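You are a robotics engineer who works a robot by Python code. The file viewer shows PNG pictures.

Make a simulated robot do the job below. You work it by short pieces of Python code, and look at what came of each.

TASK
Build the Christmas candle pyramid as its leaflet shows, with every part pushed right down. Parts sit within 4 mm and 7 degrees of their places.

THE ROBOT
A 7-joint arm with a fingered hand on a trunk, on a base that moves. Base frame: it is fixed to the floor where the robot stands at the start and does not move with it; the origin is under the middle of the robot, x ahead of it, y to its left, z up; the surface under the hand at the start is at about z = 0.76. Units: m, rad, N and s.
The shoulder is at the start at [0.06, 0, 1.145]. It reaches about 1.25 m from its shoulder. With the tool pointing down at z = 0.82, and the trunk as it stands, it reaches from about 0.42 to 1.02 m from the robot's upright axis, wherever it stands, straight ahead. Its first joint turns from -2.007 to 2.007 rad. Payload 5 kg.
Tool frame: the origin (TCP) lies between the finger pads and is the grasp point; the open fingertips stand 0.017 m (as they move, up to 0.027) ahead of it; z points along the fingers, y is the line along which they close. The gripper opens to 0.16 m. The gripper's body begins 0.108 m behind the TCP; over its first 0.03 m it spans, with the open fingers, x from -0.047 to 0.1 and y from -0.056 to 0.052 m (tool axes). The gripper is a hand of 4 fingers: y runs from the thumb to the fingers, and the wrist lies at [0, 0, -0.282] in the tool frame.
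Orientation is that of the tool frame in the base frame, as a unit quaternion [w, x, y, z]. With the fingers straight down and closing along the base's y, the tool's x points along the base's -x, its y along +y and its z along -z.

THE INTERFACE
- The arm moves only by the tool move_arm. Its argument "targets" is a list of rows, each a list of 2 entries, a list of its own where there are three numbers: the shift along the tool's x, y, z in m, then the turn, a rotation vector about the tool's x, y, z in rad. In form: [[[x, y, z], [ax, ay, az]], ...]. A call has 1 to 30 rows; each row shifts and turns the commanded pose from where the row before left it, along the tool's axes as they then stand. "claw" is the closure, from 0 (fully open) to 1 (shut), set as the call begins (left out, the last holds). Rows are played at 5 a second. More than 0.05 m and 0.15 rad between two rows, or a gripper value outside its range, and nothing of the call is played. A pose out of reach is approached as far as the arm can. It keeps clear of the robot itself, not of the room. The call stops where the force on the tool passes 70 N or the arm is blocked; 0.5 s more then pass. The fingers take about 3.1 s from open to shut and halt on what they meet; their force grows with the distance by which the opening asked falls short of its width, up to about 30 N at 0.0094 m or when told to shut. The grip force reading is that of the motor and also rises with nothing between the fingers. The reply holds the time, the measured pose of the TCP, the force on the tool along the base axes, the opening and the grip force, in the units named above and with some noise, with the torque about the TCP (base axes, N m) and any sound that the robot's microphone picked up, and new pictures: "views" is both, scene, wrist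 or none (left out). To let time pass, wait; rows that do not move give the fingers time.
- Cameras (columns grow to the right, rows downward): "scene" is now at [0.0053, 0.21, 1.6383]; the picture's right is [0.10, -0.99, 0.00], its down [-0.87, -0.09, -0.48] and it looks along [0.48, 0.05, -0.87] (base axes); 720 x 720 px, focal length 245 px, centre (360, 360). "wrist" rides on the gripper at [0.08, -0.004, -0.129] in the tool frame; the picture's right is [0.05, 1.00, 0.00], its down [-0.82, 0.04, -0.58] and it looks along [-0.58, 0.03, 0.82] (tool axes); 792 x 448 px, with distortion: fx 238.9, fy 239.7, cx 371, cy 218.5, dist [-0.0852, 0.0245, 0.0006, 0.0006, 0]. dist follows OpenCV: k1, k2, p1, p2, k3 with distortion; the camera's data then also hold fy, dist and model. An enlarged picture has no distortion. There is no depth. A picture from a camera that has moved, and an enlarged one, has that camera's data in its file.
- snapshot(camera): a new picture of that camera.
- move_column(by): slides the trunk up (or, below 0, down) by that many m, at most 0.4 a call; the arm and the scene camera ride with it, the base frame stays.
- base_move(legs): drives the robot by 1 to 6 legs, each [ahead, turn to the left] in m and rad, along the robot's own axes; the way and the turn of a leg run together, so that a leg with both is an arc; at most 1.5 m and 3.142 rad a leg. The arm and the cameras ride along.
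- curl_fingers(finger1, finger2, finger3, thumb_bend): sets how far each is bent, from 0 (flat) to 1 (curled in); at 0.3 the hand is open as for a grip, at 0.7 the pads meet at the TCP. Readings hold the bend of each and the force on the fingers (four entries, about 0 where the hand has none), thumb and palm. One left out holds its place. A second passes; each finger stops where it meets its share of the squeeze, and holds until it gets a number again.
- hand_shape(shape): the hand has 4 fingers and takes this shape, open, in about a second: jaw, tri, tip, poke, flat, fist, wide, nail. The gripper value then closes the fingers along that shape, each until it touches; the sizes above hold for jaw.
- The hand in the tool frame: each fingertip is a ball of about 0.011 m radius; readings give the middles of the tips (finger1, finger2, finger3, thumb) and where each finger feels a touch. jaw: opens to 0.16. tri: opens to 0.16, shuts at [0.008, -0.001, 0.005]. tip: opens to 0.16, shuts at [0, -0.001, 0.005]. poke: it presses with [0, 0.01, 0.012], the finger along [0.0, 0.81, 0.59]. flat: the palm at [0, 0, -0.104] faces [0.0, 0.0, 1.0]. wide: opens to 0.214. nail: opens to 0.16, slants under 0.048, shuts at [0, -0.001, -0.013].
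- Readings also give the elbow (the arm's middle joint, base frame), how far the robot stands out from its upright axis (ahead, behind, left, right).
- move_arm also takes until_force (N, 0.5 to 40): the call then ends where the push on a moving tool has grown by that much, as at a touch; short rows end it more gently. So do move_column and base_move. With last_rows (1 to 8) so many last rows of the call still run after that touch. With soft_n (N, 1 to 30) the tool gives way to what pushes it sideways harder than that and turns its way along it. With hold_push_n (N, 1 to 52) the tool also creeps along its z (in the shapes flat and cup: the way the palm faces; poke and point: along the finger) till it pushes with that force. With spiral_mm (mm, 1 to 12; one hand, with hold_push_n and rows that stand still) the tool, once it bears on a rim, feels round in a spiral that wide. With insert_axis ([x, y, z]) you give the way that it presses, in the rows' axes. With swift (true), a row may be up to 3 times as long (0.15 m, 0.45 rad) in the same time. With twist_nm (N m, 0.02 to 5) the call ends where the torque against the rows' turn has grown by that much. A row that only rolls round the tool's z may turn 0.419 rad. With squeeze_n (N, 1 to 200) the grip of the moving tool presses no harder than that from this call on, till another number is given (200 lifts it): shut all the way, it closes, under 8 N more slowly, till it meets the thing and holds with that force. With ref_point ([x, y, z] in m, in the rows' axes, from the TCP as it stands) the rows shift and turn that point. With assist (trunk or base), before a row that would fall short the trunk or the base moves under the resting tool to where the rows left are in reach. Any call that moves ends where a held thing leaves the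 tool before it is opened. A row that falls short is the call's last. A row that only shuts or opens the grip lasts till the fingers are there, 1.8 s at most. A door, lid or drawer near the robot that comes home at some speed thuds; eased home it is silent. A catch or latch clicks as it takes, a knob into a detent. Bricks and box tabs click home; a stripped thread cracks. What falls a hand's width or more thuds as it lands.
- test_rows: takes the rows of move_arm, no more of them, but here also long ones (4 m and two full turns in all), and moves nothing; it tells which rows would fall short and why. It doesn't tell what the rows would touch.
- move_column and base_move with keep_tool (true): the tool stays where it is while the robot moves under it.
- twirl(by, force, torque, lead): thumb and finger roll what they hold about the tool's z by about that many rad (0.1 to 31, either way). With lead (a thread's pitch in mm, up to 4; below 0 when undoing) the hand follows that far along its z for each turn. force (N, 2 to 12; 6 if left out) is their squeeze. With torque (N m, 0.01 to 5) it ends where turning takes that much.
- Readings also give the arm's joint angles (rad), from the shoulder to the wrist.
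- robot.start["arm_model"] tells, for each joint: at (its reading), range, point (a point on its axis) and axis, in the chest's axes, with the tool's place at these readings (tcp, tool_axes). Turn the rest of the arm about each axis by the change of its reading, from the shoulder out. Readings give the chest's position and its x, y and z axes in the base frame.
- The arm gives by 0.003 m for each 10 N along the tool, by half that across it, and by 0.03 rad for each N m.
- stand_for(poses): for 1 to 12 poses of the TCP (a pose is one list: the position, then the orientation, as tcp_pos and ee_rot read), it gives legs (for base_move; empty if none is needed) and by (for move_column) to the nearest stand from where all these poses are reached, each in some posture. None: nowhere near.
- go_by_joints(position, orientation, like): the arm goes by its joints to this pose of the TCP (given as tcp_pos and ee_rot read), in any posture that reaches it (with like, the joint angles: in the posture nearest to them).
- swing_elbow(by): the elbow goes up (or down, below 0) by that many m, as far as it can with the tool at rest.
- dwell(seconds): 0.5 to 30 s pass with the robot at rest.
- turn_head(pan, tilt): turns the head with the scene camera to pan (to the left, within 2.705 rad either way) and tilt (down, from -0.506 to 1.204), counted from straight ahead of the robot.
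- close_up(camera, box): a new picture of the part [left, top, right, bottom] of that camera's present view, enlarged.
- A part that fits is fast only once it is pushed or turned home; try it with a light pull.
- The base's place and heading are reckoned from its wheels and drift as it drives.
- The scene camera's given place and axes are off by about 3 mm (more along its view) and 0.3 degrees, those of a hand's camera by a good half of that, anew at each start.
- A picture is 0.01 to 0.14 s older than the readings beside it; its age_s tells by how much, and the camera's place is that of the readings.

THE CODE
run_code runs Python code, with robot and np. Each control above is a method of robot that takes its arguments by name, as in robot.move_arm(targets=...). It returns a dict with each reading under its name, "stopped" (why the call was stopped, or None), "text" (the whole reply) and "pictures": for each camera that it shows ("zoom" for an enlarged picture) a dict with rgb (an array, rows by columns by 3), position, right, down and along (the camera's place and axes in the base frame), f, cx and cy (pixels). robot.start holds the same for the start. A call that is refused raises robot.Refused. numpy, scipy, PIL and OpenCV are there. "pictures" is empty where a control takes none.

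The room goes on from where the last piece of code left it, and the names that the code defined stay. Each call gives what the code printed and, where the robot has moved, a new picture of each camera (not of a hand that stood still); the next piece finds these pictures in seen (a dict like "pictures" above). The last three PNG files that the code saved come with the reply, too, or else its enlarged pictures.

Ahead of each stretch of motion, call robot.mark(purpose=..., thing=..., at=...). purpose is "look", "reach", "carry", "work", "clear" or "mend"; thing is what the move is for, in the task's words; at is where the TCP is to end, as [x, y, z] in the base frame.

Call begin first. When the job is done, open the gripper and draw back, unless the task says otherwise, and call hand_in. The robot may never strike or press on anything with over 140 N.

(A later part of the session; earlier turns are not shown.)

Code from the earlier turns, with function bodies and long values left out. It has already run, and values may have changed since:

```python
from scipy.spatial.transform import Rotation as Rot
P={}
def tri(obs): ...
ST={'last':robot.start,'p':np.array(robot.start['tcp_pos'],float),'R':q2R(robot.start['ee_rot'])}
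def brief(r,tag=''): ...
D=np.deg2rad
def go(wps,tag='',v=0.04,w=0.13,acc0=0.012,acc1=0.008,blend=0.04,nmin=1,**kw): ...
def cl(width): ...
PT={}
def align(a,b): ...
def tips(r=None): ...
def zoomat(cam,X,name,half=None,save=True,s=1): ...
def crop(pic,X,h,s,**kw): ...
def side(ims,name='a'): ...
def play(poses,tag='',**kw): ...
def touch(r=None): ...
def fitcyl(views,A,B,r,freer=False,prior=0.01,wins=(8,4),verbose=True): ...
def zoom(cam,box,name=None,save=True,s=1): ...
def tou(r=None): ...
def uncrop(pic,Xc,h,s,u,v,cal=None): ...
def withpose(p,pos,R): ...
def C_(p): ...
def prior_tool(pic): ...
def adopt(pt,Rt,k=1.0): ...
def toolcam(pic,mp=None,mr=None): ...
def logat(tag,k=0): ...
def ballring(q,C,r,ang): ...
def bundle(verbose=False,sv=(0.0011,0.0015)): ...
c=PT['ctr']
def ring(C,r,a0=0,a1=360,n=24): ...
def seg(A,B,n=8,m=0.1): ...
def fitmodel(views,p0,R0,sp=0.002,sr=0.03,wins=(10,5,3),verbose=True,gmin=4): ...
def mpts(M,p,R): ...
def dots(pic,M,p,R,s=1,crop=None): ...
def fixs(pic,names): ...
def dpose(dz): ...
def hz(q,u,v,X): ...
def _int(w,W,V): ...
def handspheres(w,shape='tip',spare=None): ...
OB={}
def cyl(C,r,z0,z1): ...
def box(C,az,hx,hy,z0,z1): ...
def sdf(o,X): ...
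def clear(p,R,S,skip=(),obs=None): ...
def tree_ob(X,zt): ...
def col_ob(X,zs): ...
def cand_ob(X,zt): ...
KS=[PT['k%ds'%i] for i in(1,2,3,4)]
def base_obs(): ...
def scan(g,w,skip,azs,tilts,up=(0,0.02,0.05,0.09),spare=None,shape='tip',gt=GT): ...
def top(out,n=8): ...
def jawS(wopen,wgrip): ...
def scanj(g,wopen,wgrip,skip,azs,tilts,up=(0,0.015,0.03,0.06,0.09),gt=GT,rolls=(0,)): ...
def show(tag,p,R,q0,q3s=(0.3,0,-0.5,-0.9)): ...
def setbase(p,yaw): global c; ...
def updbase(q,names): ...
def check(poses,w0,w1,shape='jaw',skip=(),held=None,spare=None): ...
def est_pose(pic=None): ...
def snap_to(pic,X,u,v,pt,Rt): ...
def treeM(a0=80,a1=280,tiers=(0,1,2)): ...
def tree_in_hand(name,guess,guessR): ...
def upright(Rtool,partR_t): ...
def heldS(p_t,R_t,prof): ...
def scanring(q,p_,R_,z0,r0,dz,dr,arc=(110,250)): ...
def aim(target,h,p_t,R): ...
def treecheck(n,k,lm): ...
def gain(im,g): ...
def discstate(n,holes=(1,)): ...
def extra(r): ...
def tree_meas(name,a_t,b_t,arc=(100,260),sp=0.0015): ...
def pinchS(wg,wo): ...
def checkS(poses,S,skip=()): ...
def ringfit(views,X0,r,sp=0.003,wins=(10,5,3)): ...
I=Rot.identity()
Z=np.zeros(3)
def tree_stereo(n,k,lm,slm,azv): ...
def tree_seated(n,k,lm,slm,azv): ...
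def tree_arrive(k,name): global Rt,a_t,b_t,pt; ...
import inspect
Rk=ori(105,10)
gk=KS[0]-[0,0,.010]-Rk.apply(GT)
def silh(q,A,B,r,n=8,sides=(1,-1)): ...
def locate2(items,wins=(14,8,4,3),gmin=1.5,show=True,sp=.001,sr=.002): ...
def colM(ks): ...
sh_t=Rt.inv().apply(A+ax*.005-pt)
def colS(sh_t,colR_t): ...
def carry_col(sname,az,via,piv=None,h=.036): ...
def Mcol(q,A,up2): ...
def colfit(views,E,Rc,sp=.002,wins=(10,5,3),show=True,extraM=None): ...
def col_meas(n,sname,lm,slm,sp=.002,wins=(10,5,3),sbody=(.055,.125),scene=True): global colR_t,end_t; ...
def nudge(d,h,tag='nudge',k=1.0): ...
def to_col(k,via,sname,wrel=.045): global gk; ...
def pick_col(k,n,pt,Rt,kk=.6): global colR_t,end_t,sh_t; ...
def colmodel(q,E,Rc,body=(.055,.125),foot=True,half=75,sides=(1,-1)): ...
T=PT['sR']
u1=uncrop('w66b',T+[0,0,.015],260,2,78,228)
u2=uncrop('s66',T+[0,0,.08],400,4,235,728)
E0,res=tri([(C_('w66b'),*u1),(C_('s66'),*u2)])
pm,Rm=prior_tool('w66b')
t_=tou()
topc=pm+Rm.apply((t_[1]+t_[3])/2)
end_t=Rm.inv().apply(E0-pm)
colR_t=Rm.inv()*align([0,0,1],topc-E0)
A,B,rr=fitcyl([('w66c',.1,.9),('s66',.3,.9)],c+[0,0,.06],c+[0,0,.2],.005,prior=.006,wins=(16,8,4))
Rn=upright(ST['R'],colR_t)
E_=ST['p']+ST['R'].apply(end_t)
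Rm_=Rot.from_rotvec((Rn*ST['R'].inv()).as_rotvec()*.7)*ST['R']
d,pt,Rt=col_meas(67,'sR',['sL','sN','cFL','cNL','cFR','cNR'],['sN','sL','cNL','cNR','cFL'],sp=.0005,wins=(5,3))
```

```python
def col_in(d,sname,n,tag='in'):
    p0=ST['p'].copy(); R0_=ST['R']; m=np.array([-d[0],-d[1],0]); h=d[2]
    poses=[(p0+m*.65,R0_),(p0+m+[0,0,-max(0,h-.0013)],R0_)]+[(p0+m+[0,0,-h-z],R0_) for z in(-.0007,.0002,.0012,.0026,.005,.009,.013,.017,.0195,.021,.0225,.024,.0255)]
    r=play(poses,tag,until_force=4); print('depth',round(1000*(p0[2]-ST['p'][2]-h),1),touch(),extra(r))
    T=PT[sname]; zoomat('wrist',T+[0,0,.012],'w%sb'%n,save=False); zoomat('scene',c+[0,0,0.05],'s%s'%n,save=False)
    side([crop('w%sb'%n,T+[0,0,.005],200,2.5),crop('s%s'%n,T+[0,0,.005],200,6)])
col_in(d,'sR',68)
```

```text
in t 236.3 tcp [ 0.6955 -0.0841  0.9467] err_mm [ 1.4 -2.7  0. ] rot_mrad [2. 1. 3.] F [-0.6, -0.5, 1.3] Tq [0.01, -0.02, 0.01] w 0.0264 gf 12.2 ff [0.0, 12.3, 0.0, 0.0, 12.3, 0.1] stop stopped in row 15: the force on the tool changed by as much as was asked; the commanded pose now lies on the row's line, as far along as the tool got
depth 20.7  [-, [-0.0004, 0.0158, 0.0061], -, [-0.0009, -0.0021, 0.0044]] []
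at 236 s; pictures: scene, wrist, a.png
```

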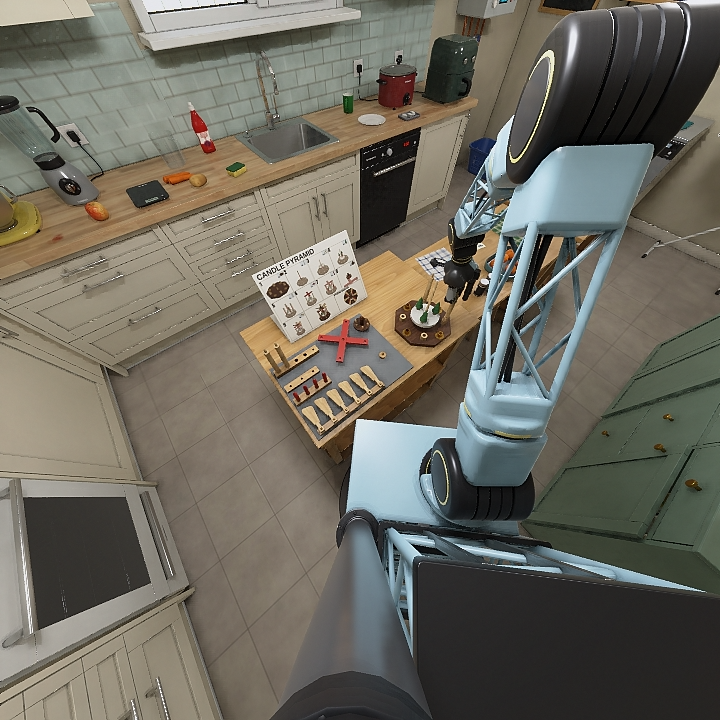

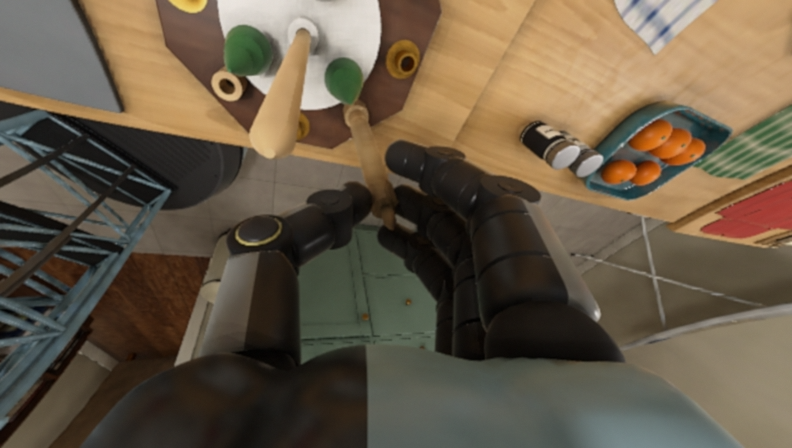

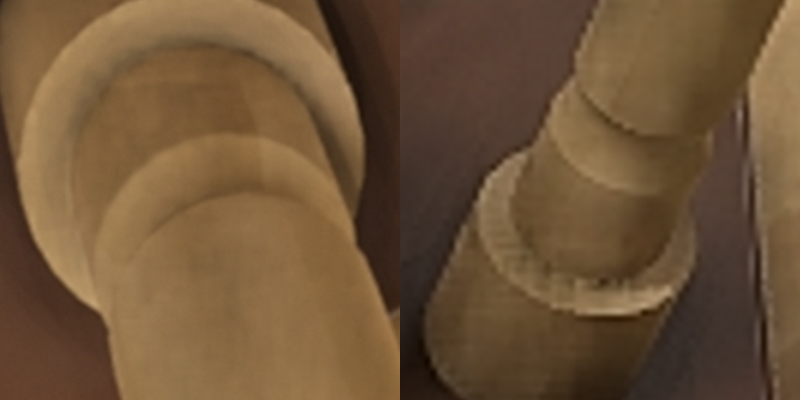

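```python
GTC=np.array([0,.004,.005])
exec(inspect.getsource(to_col).replace('Rk.apply(GT)','Rk.apply(GTC)').replace('.04 if i<4 else .034','.04'))
rel,poses,m=to_col(2,[((.665,-.075,1.06),64),((.56,.15,1.06),80),((.47,.43,1.04),100)],'sR')
assert m>.008
robot.mark(purpose='clear',thing='column',at=(ST['p']+[0,0,.065]).tolist())
play(rel,'release',claw=cl(.045))
robot.mark(purpose='reach',thing='column',at=gk.tolist())
play(poses,'to col2',claw=cl(.039))
zoom('wrist',[240,20,500,227],'w69',save=False); zoom('wrist',[300,115,432,190],'w69b',save=False)
pt,Rt=locate2([('w69b',colM([2,3])),('w69',lambda q: colM([2,3])(q))])
```

```text
[(9, 'pcolsR'), (13, 'pcolsR'), (21, 'pcolsR'), (41, 'pcolsR'), (56, 'shaft'), (35, 'shaft'), (32, 'shaft'), (62, 'shaft'), (92, 'shaft'), (125, 'shaft'), (164, 'shaft'), (205, 'shaft'), (215, 'hub'), (206, 'cand0'), (185, 'cand0'), (151, 'col2'), (110, 'col2'), (74, 'col2'), (51, 'col2'), (39, 'col2'), (27, 'col2'), (18, 'col2'), (15, 'col2')] 23
release t 238.7 tcp [ 0.6983 -0.0876  0.951 ] err_mm [-1.  -3.3 -1.8] rot_mrad [1. 3. 3.] F [-0.3, 0.2, -0.1] Tq [0.0, -0.05, -0.01] w 0.0455 gf 0.1 ff [0.0, 0.0, 0.1, 0.0, 0.0, 0.1] stop None
to col2 t 243.7 tcp [0.4156 0.5323 0.9716] err_mm [-1.8 -1.9 -1.6] rot_mrad [ 3.  3. -2.] F [0.3, -0.2, -0.4] Tq [-0.04, 0.0, 0.0] w 0.0397 gf 0.0 ff [0.0, 0.0, 0.0, 0.0, 0.0, 0.1] stop None
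fit n [69, 82] of [88, 88] med px 0.29
true [0.4157 0.5333 0.9717] -reading [0.1 1.  0.1] -cmd [-1.7 -0.8 -1.5] [ 2.  3. -3.]
at 244 s; pictures: scene, wrist, a.png
```

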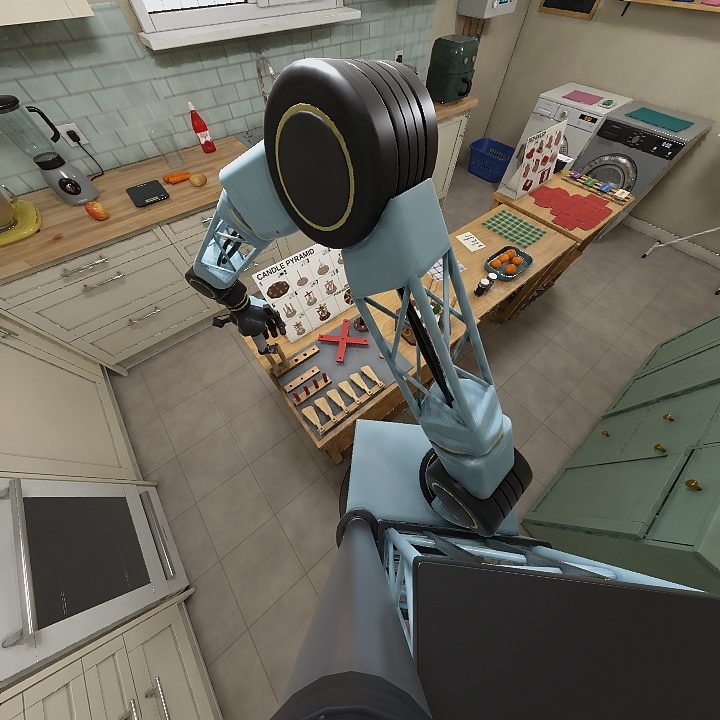

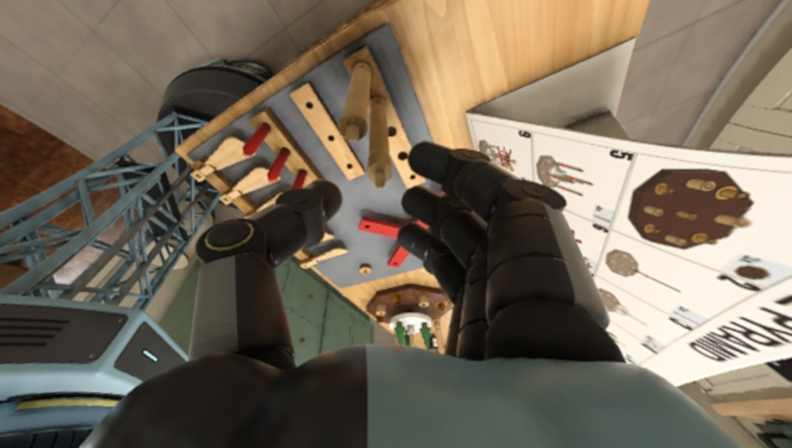

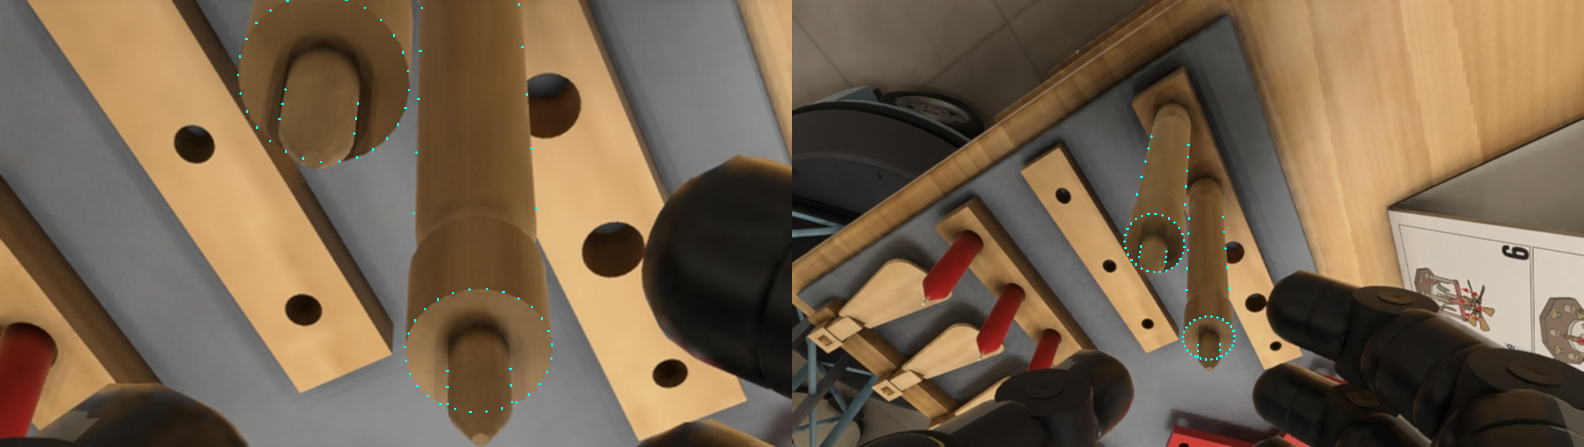

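```python
exec(inspect.getsource(pick_col).replace("still(1,'close',claw=cl(.012))","brief(robot.curl_fingers(finger2=.75,thumb_bend=.75),'pinch')"))
pick_col(2,70,pt,Rt,.5)
```

```text
down t 245.1 tcp [0.4192 0.5336 0.9321] err_mm [ 1.8 -0.6  0.9] rot_mrad [ 4. -6. -5.] F [0.7, 1.4, -0.6] Tq [0.0, 0.01, -0.01] w 0.0397 gf 0.1 ff [0.0, 0.1, 0.0, 0.0, 0.1, 0.1] stop None
pinch t 246.4 tcp [0.4194 0.5337 0.9321] err_mm [ 2.  -0.5  0.9] rot_mrad [ 4. -6. -5.] F [0.4, 0.2, 1.1] Tq [0.01, -0.08, 0.0] w 0.0364 gf 12.6 ff [0.1, 12.6, 0.0, 0.0, 12.2, 0.0] stop None
 [-, [-0.0003, 0.0167, 0.005], -, [-0.0009, -0.0006, 0.0033]] (array([-0.0006,  0.0235,  0.005 ]), array([ 0.0002, -0.0114,  0.0032]))
fit n [31, 38] of [44, 44] med px 0.26
true [0.4195 0.5352 0.9328] -reading [0.1 1.5 0.7] -cmd [2.1 1.1 1.6] [ 2. -7. -4.]
cyl n [60, 55] med res 0.27 dia 18.0
grip centre [ 6.2  1.7 -7.4] fit [-0.7  0.2  0. ] [ 0.7  0.2 -0. ] axis [0.0522 0.0115 0.9986]
at 246 s; pictures: scene, wrist, a.png
```

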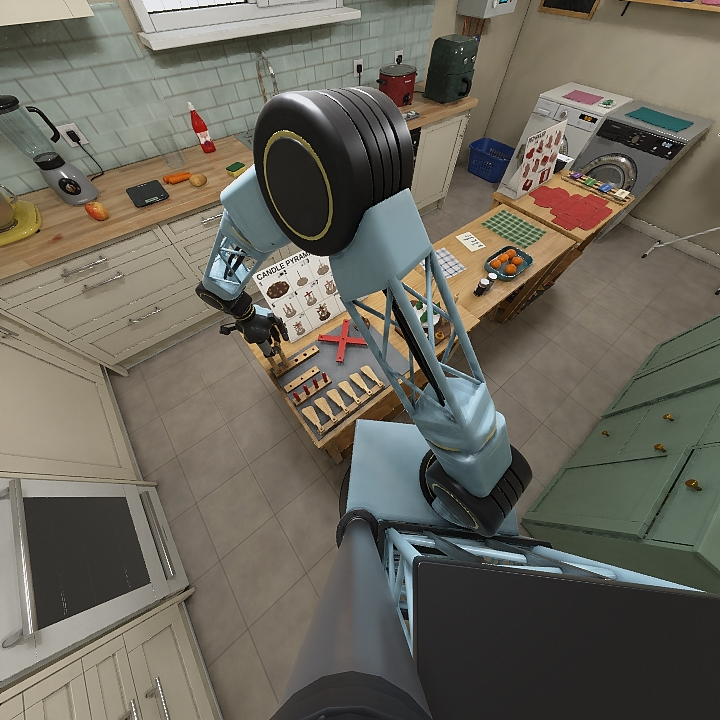

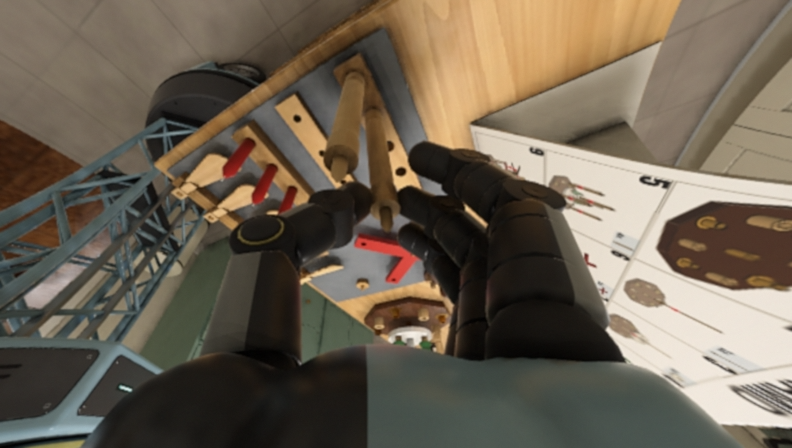

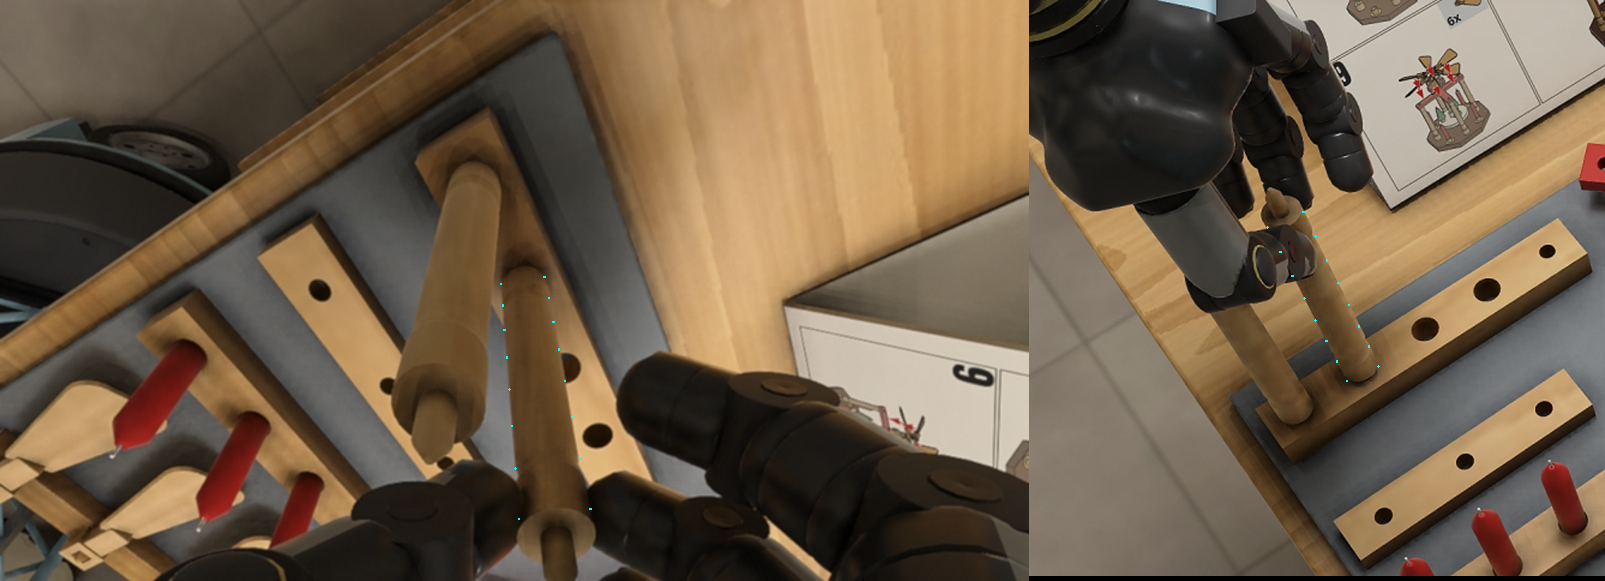

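```python
first,poses=carry_col('sL',75,[((.47,.46,.87),102),((.60,.26,.878),88),((.685,.125,.88),76)],h=.033)
S=np.vstack([pinchS(.02,.039),colS(sh_t,colR_t)])
cs=[clear(p,R,S,skip=('racks','mat')) for p,R in first+poses]; print([(round(a*1000),b) for a,b in cs],len(poses))
assert min(a for a,b in cs)>.007
robot.mark(purpose='carry',thing='column',at=(poses[-1][0]-[0,0,.032]).tolist())
r=play(first,'lift',until_force=4)
if not r['stopped'] and r['finger forces'][1]>8:
    r=play(poses,'carry'); print(touch())
    d,pt,Rt=col_meas(71,'sL',['sN','cFL','cNL','cNR','cFR'],['sN','cNL','cNR'],sp=.002,wins=(16,8,4,3))
```

```text
[(14, 'col3'), (15, 'col3'), (15, 'col3'), (15, 'col3'), (16, 'col3'), (16, 'col3'), (18, 'col3'), (20, 'col3'), (20, 'col3'), (27, 'col3'), (48, 'col3'), (80, 'col3'), (82, 'cross'), (66, 'cross'), (54, 'cross'), (52, 'cross'), (53, 'cross'), (52, 'hub'), (48, 'hub'), (64, 'hub'), (77, 'base'), (56, 'base'), (40, 'disc'), (26, 'disc'), (15, 'base'), (10, 'base')] 18
lift t 248.4 tcp [0.4081 0.53   0.9588] err_mm [-0.8 -2.2  0.9] rot_mrad [ 2. -6. -1.] F [-0.7, 0.0, 0.5] Tq [0.03, 0.0, 0.03] w 0.0361 gf 12.9 ff [0.1, 12.6, 0.0, 0.0, 12.6, 0.1] stop None
carry t 252.5 tcp [0.6965 0.0932 0.9821] err_mm [ 2.3 -2.5  3.5] rot_mrad [ 0. -8.  3.] F [0.0, -0.7, 0.0] Tq [-0.03, 0.01, 0.03] w 0.0362 gf 12.8 ff [0.0, 12.5, 0.1, 0.1, 12.5, 0.1] stop None
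 [-, [-0.0002, 0.0176, 0.0055], -, [0.0, -0.0009, 0.0042]]
locate ['cFL', 'cNL'] maxres 0.2 true [0.6972 0.0956 0.9806] -reading [ 0.7  2.4 -1.5] -cmd [ 3.  -0.1  2. ] [ 1. -6.  4.]
fit n [70, 10, 72] of [72, 10, 72] med px 0.25
end vs model [-4.5  1.7  0.5] socket resid [-0.1  0.   0. ] END-SOCKET [-0.4  1.7 15.5] up [ 0.0239 -0.0088  0.9997]
at 252 s; pictures: scene, wrist, a.png
```

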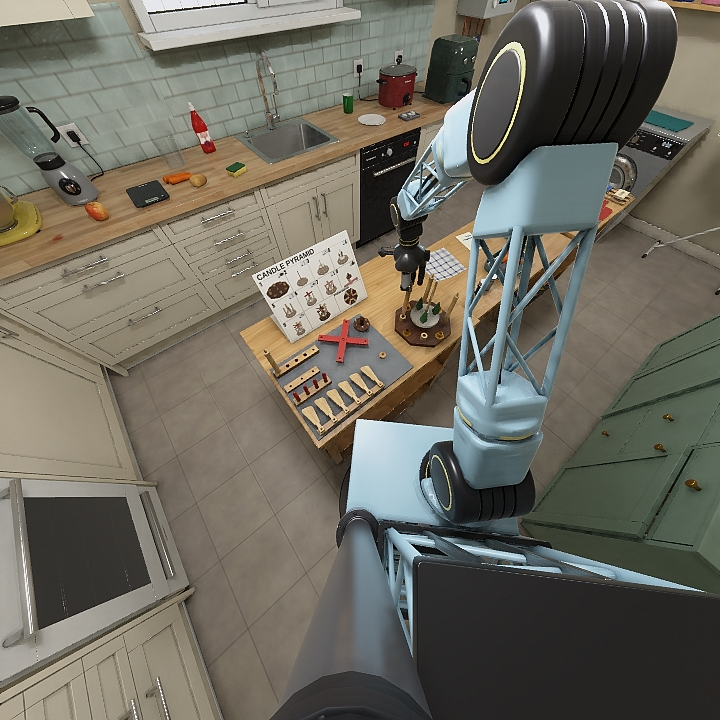

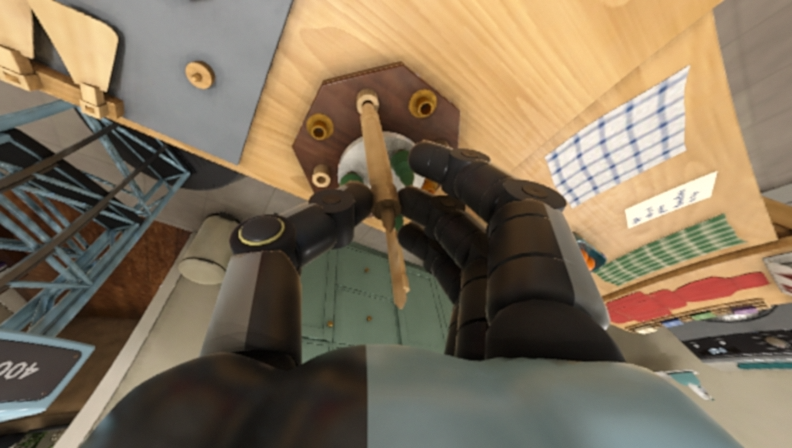

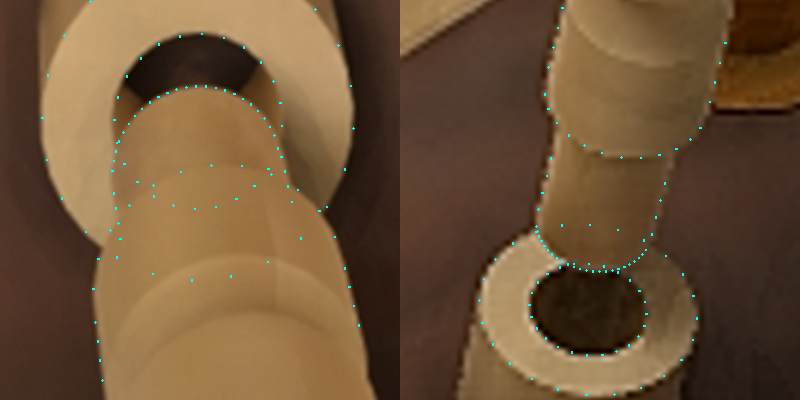

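```python
T=PT['sL']; adopt(pt,Rt,.6); Rn=upright(ST['R'],colR_t)
go([(aim(T,.003,end_t,Rn),Rn)],'near',v=0.006,w=.04,acc0=.003,acc1=.002)
d,pt,Rt=col_meas(72,'sL',['sN','cFL','cNL','cNR','cFR'],['sN','cNL','cNR'],sp=.0005,wins=(5,3))
```

```text
near t 253.9 tcp [0.6928 0.094  0.967 ] err_mm [-1.  -1.3 -0.9] rot_mrad [2. 0. 1.] F [-0.7, 0.5, -0.7] Tq [0.0, 0.0, -0.01] w 0.0362 gf 12.4 ff [0.0, 12.5, 0.1, 0.0, 12.5, 0.0] stop None
locate ['cFL', 'cNL'] maxres 0.5 true [0.694  0.0958 0.9672] -reading [1.2 1.8 0.2] -cmd [ 0.2  0.5 -0.7] [3. 0. 2.]
fit n [71, 10, 65] of [72, 10, 72] med px 0.34
end vs model [0.1 0.1 0.5] socket resid [-0.1 -0.1  0. ] END-SOCKET [0.2 1.1 2.8] up [0.0005 0.0015 1.    ]
at 254 s; pictures: scene, wrist, a.png
```

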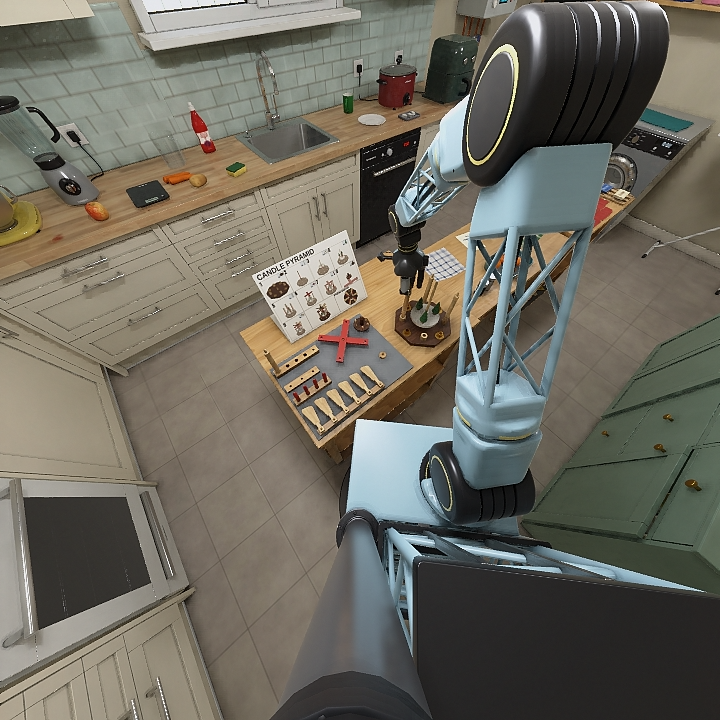

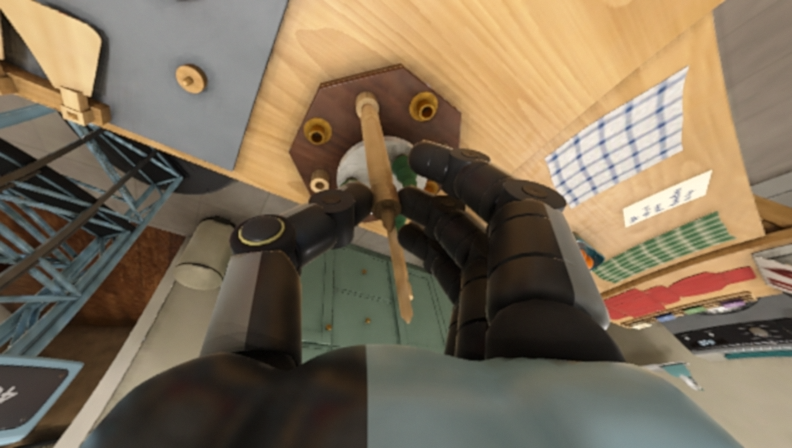

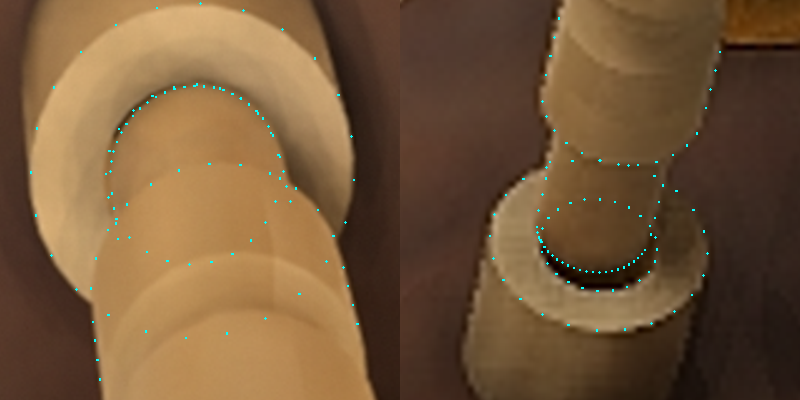

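```python
col_in(d,'sL',73)
```

```text
in t 257.4 tcp [0.6929 0.0951 0.9441] err_mm [-0.6  0.9  0. ] rot_mrad [-1. -2.  1.] F [-0.3, -1.0, 1.1] Tq [-0.03, -0.04, -0.04] w 0.0357 gf 13.2 ff [0.0, 12.9, 0.0, 0.1, 12.6, 0.0] stop stopped in row 15: the force on the tool changed by as much as was asked; the commanded pose now lies on the row's line, as far along as the tool got
depth 20.9  [-, [0.0001, 0.0182, 0.0053], -, [-0.0002, -0.0013, 0.0037]] []
at 257 s; pictures: scene, wrist, a.png
```

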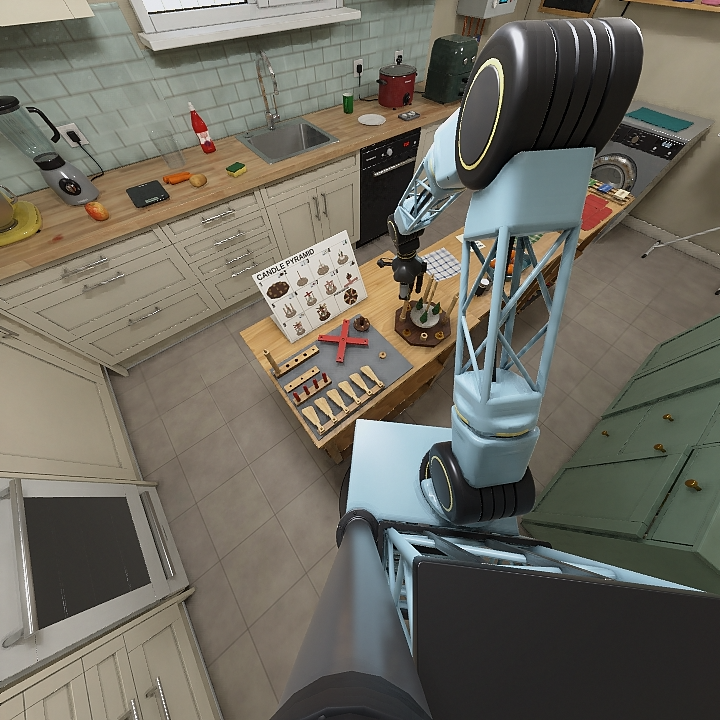

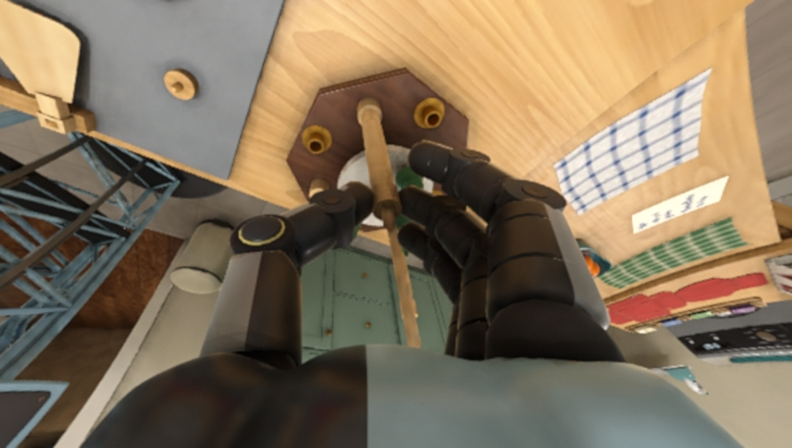

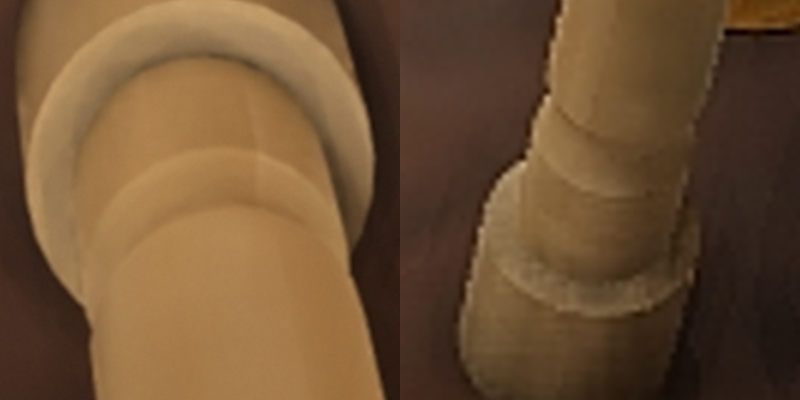

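```python
rel,poses,m=to_col(3,[((.655,.17,1.035),82),((.45,.48,1.035),102)],'sL')
assert m>.008
robot.mark(purpose='clear',thing='column',at=(ST['p']+[0,0,.065]).tolist())
play(rel,'release',claw=cl(.047))
robot.mark(purpose='reach',thing='column',at=gk.tolist())
play(poses,'to col3',claw=cl(.039))
zoom('wrist',[240,20,500,227],'w74',save=False); zoom('wrist',[300,115,432,190],'w74b',save=False)
pt,Rt=locate2([('w74b',colM([3])),('w74',lambda q: colM([3])(q)+[ring(np.r_[KS[j][:2],.79],.0074) for j in(0,1)])])
```

```text
[(8, 'pcolsL'), (13, 'pcolsL'), (18, 'pcolsL'), (31, 'pcolsL'), (42, 'pcolsL'), (60, 'pcolsL'), (95, 'pcolsL'), (135, 'pcolsL'), (178, 'pcolsL'), (199, 'hub'), (191, 'cand0'), (177, 'cand0'), (147, 'col3'), (108, 'col3'), (75, 'col3'), (53, 'col3'), (40, 'col3'), (27, 'col3'), (17, 'col3'), (15, 'col3')] 20
release t 259.7 tcp [0.7006 0.0911 0.9488] err_mm [ 0.  -1.3 -1. ] rot_mrad [4. 2. 3.] F [-0.7, 0.2, -0.3] Tq [0.02, 0.01, 0.01] w 0.0484 gf 0.1 ff [0.0, 0.1, 0.0, 0.1, 0.0, 0.1] stop None
to col3 t 264.1 tcp [0.3894 0.5642 0.9739] err_mm [0.2 1.5 0.7] rot_mrad [-1. -4. -1.] F [0.1, -0.1, -0.4] Tq [-0.02, 0.0, -0.01] w 0.0401 gf 0.1 ff [0.0, 0.0, 0.0, 0.0, 0.1, 0.1] stop None
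fit n [43, 91] of [44, 92] med px 0.25
true [0.3895 0.5658 0.9744] -reading [0.1 1.6 0.5] -cmd [0.3 3.1 1.3] [-5. -4. -2.]
at 264 s; pictures: scene, wrist, a.png
```

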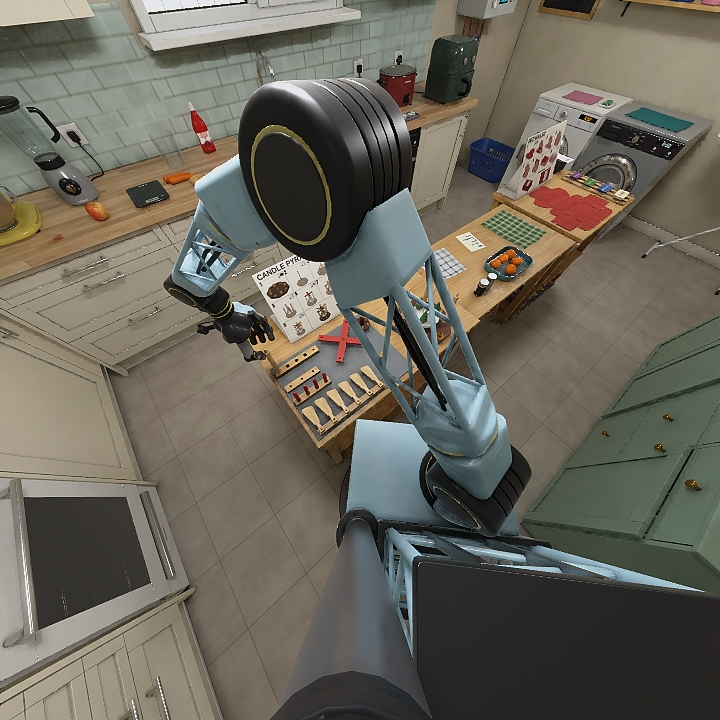

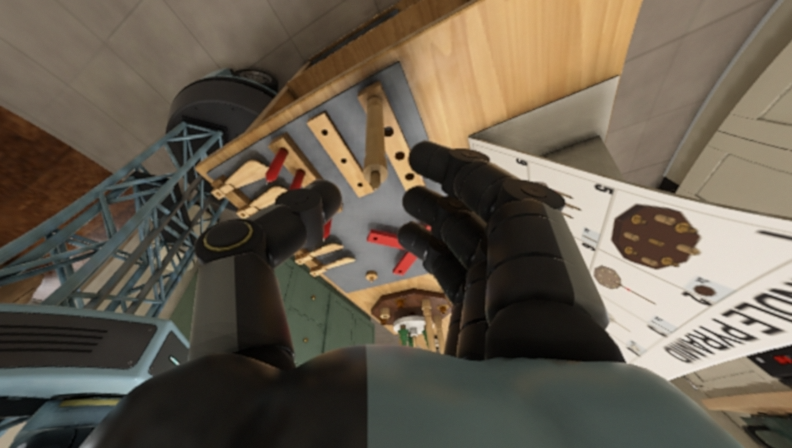

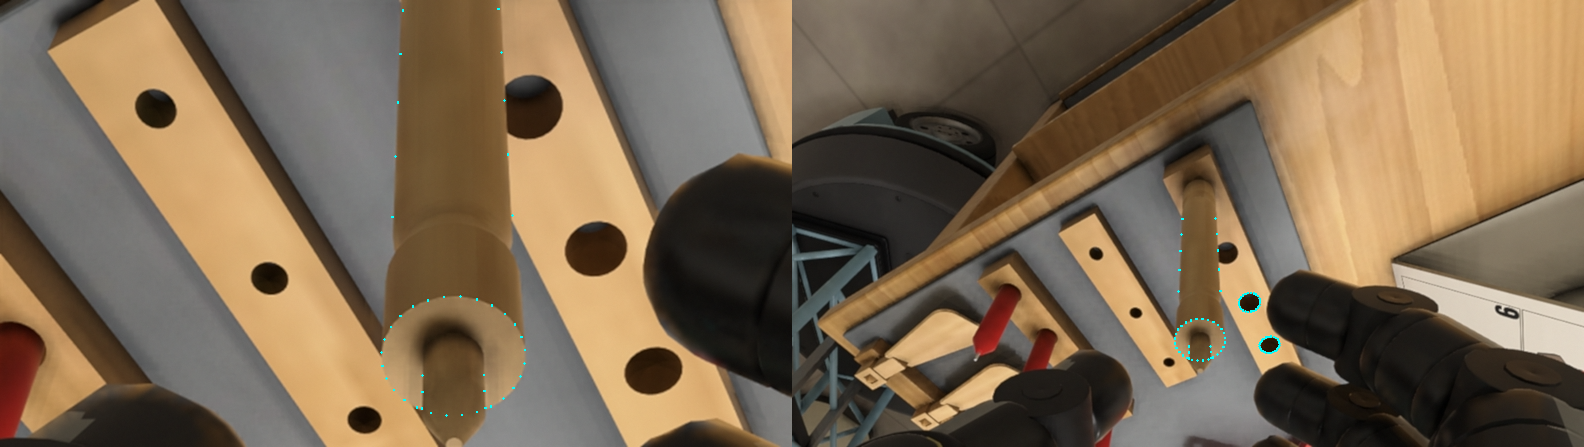

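```python
adopt(pt,Rt,.65)
go([(gk+[0,0,.02],Rk),(gk-[0,0,.001],Rk)],'down',v=.014,acc0=.006,acc1=.004,blend=.01)
brief(robot.curl_fingers(finger2=.75,thumb_bend=.75),'pinch'); print(touch(),tips())
k=3;n=75
zoom('wrist',[240,20,500,227],'w75',save=False); zoom('wrist',[320,90,452,165],'w75b',save=False); zoomat('scene',KS[k]-[0,0,.06],'s75',half=40,save=False)
pt,Rt=locate2([('w75b',lambda q:[ring(np.r_[KS[j][:2],.79],.0074) for j in(1,2)]),('w75',lambda q:[ring(np.r_[KS[j][:2],.79],.0074) for j in(0,1)])],show=False)
t_=tou(); topc=pt+Rt.apply((t_[1]+t_[3])/2); foot=np.r_[KS[k][:2],.785]
A,B,rr=fitcyl([('w75',.15,.8),('s75',.15,.7)],foot,topc,.009,prior=.001); ax=(B-A)/np.linalg.norm(B-A)
print('grip centre',np.round(1000*(topc-KS[k]),1),'fit',np.round(1000*(A-foot),1),np.round(1000*(B-topc),1),'axis',ax)
colR_t=Rt.inv()*align([0,0,1],ax); sh_t=Rt.inv().apply(A+ax*.005-pt); end_t=Rt.inv().apply(A-ax*.015-pt); OB.pop('col3')
side([dots('w75',silh(P['w75'],A,B,.009),Z,I,s=1.3),dots('s75',silh(C_('s75'),A,B,.009),Z,I,s=.8)])
```

```text
down t 265.8 tcp [0.3888 0.5606 0.9307] err_mm [-0.4 -2.1  0.5] rot_mrad [ 5.  6. -3.] F [-0.3, 0.3, 0.3] Tq [0.0, 0.02, 0.02] w 0.0401 gf 0.1 ff [0.0, 0.1, 0.1, 0.0, 0.0, 0.0] stop None
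pinch t 267.0 tcp [0.3889 0.5607 0.9309] err_mm [-0.3 -2.   0.7] rot_mrad [ 8.  7. -3.] F [1.0, -0.1, 0.4] Tq [0.01, -0.1, -0.01] w 0.037 gf 13.9 ff [0.0, 13.5, 0.1, 0.0, 13.2, 0.1] stop None
 [-, [-0.0008, 0.0168, 0.0048], -, [-0.0001, -0.0025, 0.0023]] (array([-0.0005,  0.0235,  0.0062]), array([ 0.0003, -0.0121,  0.0026]))
fit n [15, 38] of [48, 48] med px 0.33
true [0.3895 0.5625 0.931 ] -reading [0.6 1.8 0.1] -cmd [ 0.2 -0.2  0.8] [ 8.  5. -0.]
cyl n [60, 56] med res 0.32 dia 18.0
grip centre [ 3.3  0.4 -8.7] fit [-0.8 -0.2  0. ] [ 1.1  1.1 -0. ] axis [0.0362 0.0124 0.9993]
at 267 s; pictures: scene, wrist, a.png
```

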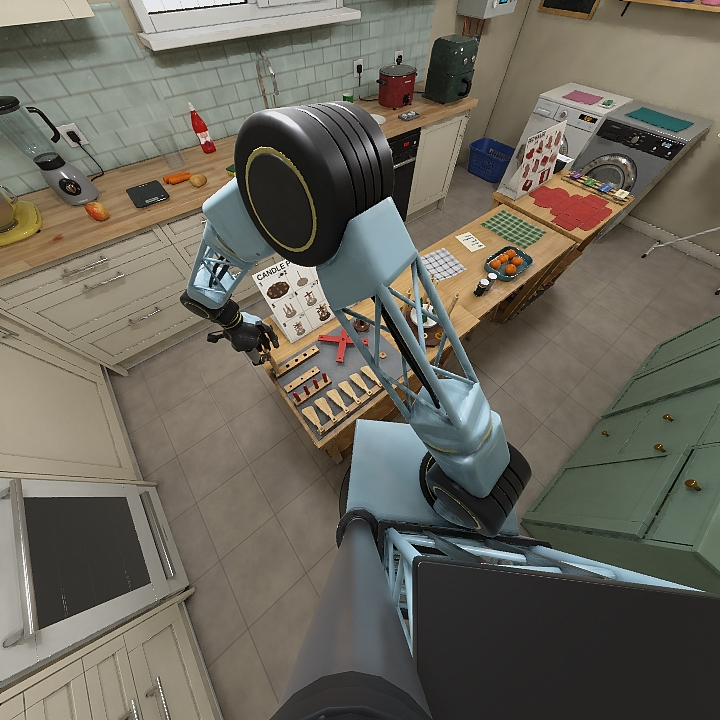

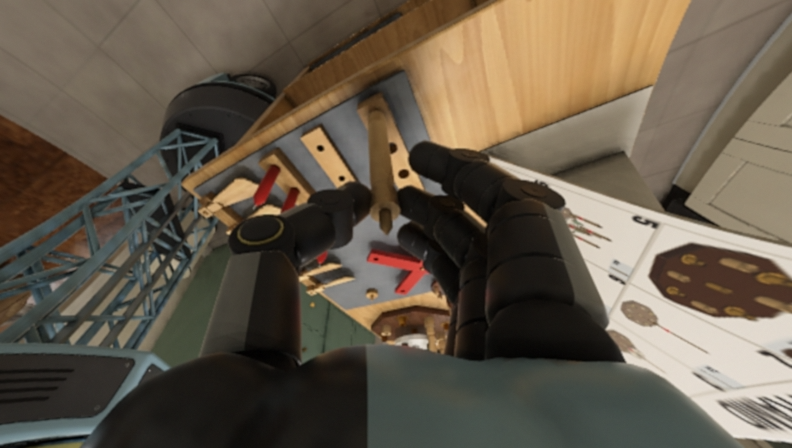

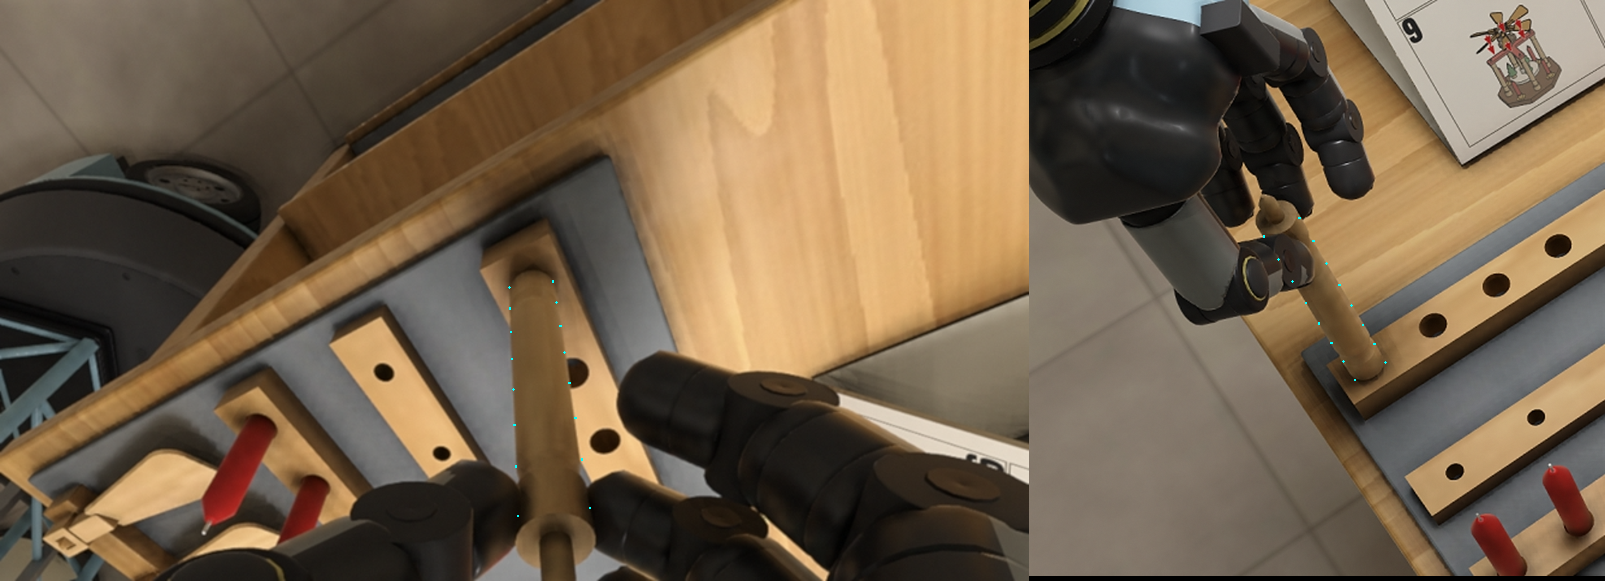

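```python
first,poses=carry_col('sN',95,[((.43,.49,.868),104),((.55,.17,.878),98),((.595,.025,.878),95)],h=.032)
S=np.vstack([pinchS(.02,.039),colS(sh_t,colR_t)])
cs=[clear(p,R,S,skip=('racks','mat')) for p,R in first+poses]; print([(round(a*1000),b) for a,b in cs],len(poses))
pf,Rf=poses[-1]; print([(round(a*1000),b) for a,b in [clear(pf-[0,0,z],Rf,handspheres(w,'jaw')) for z,w in((.03,.02),(.03,.047),(0,.047),(-.03,.047))]])
assert min(a for a,b in cs)>.007
robot.mark(purpose='carry',thing='column',at=(poses[-1][0]-[0,0,.031]).tolist())
r=play(first,'lift',until_force=4)
if not r['stopped'] and r['finger forces'][1]>8:
    r=play(poses,'carry'); print(touch())
    d,pt,Rt=col_meas(76,'sN',['cFL','cNL','cNR','cFR'],['cFL','cNL','cNR'],sp=.002,wins=(16,8,4,3))
```

```text
[(117, 'cand3'), (115, 'cand3'), (115, 'cand3'), (117, 'cand3'), (120, 'cand3'), (123, 'cand3'), (126, 'cand3'), (128, 'cand3'), (128, 'cand3'), (126, 'cand3'), (120, 'cand2'), (111, 'cand2'), (96, 'cand1'), (80, 'cand0'), (62, 'cross'), (49, 'cross'), (52, 'cross'), (60, 'cross'), (56, 'cross'), (69, 'cross'), (99, 'cross'), (80, 'base'), (68, 'base'), (48, 'ptree2'), (33, 'ptree2'), (25, 'disc'), (14, 'base'), (9, 'base')] 20
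[(34, 'shaft'), (29, 'shaft'), (32, 'shaft'), (37, 'shaft')]
lift t 269.1 tcp [0.384  0.5583 0.9566] err_mm [-0.9 -1.6 -0.3] rot_mrad [3. 6. 4.] F [-0.2, 0.6, -0.1] Tq [-0.01, 0.03, 0.01] w 0.0366 gf 13.3 ff [0.0, 13.7, 0.0, 0.0, 13.7, 0.0] stop None
carry t 273.6 tcp [ 0.6029 -0.0016  0.9725] err_mm [-0.4 -3.9 -3.3] rot_mrad [ 4.  1. -2.] F [-0.4, 0.8, -0.8] Tq [0.0, -0.02, 0.0] w 0.0365 gf 13.3 ff [0.0, 13.5, 0.0, 0.0, 13.6, 0.0] stop None
 [-, [0.0001, 0.0169, 0.0051], -, [0.0, 0.0002, 0.0044]]
locate ['cNL'] maxres 0.3 true [0.6028 0.0009 0.9722] -reading [-0.1  2.5 -0.3] -cmd [-0.5 -1.5 -3.6] [ 4.  2. -1.]
fit n [70, 10, 72] of [72, 10, 72] med px 0.27
end vs model [-3.7  0.3  0.8] socket resid [ 0. -0.  0.] END-SOCKET [-4.5 -0.5  9.2] up [ 0.0255 -0.008   0.9996]
at 274 s; pictures: scene, wrist, a.png
```

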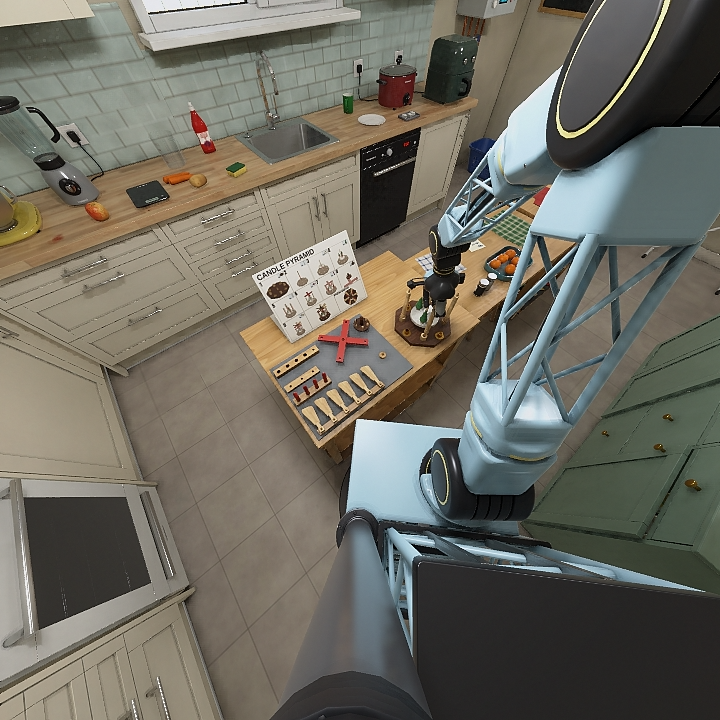

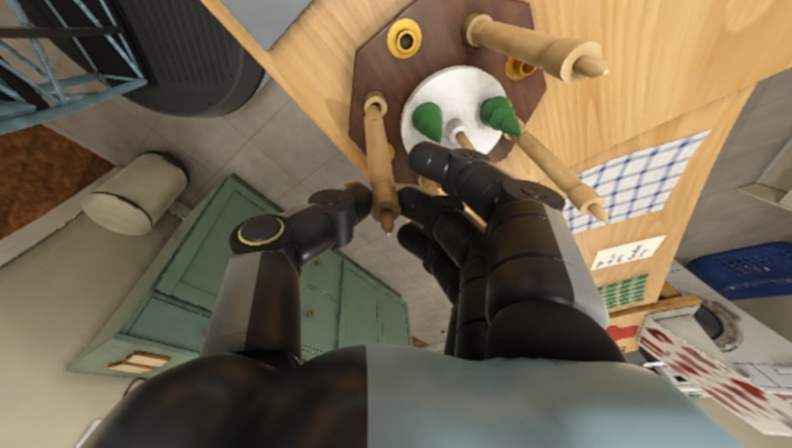

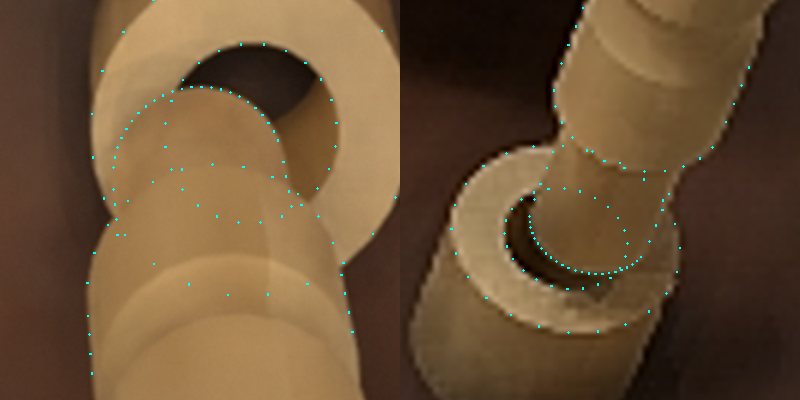

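```python
T=PT['sN']; adopt(pt,Rt,.75); Rn=upright(ST['R'],colR_t)
go([(aim(T,.003,end_t,Rn),Rn)],'near',v=0.005,w=.04,acc0=.003,acc1=.002)
d,pt,Rt=col_meas(77,'sN',['cFL','cNL','cNR','cFR'],['cFL','cNL','cNR'],sp=.0005,wins=(5,3))
```

```text
near t 274.8 tcp [ 0.6042 -0.0004  0.9654] err_mm [ 1.  -3.  -0.5] rot_mrad [ 0.  4. -1.] F [-0.7, 0.3, -0.1] Tq [-0.01, -0.01, 0.0] w 0.0365 gf 13.5 ff [0.0, 13.5, 0.0, 0.0, 13.5, 0.0] stop None
locate ['cNL'] maxres 0.2 true [0.6046 0.002  0.9655] -reading [0.4 2.4 0.1] -cmd [ 1.4 -0.7 -0.4] [ 0.  4. -0.]
fit n [72, 10, 70] of [72, 10, 72] med px 0.3
end vs model [-0.  -0.  -0.1] socket resid [-0.  -0.1  0. ] END-SOCKET [ 0.6 -0.6  2.5] up [0.0043 0.0004 1.    ]
at 275 s; pictures: scene, wrist, a.png
```

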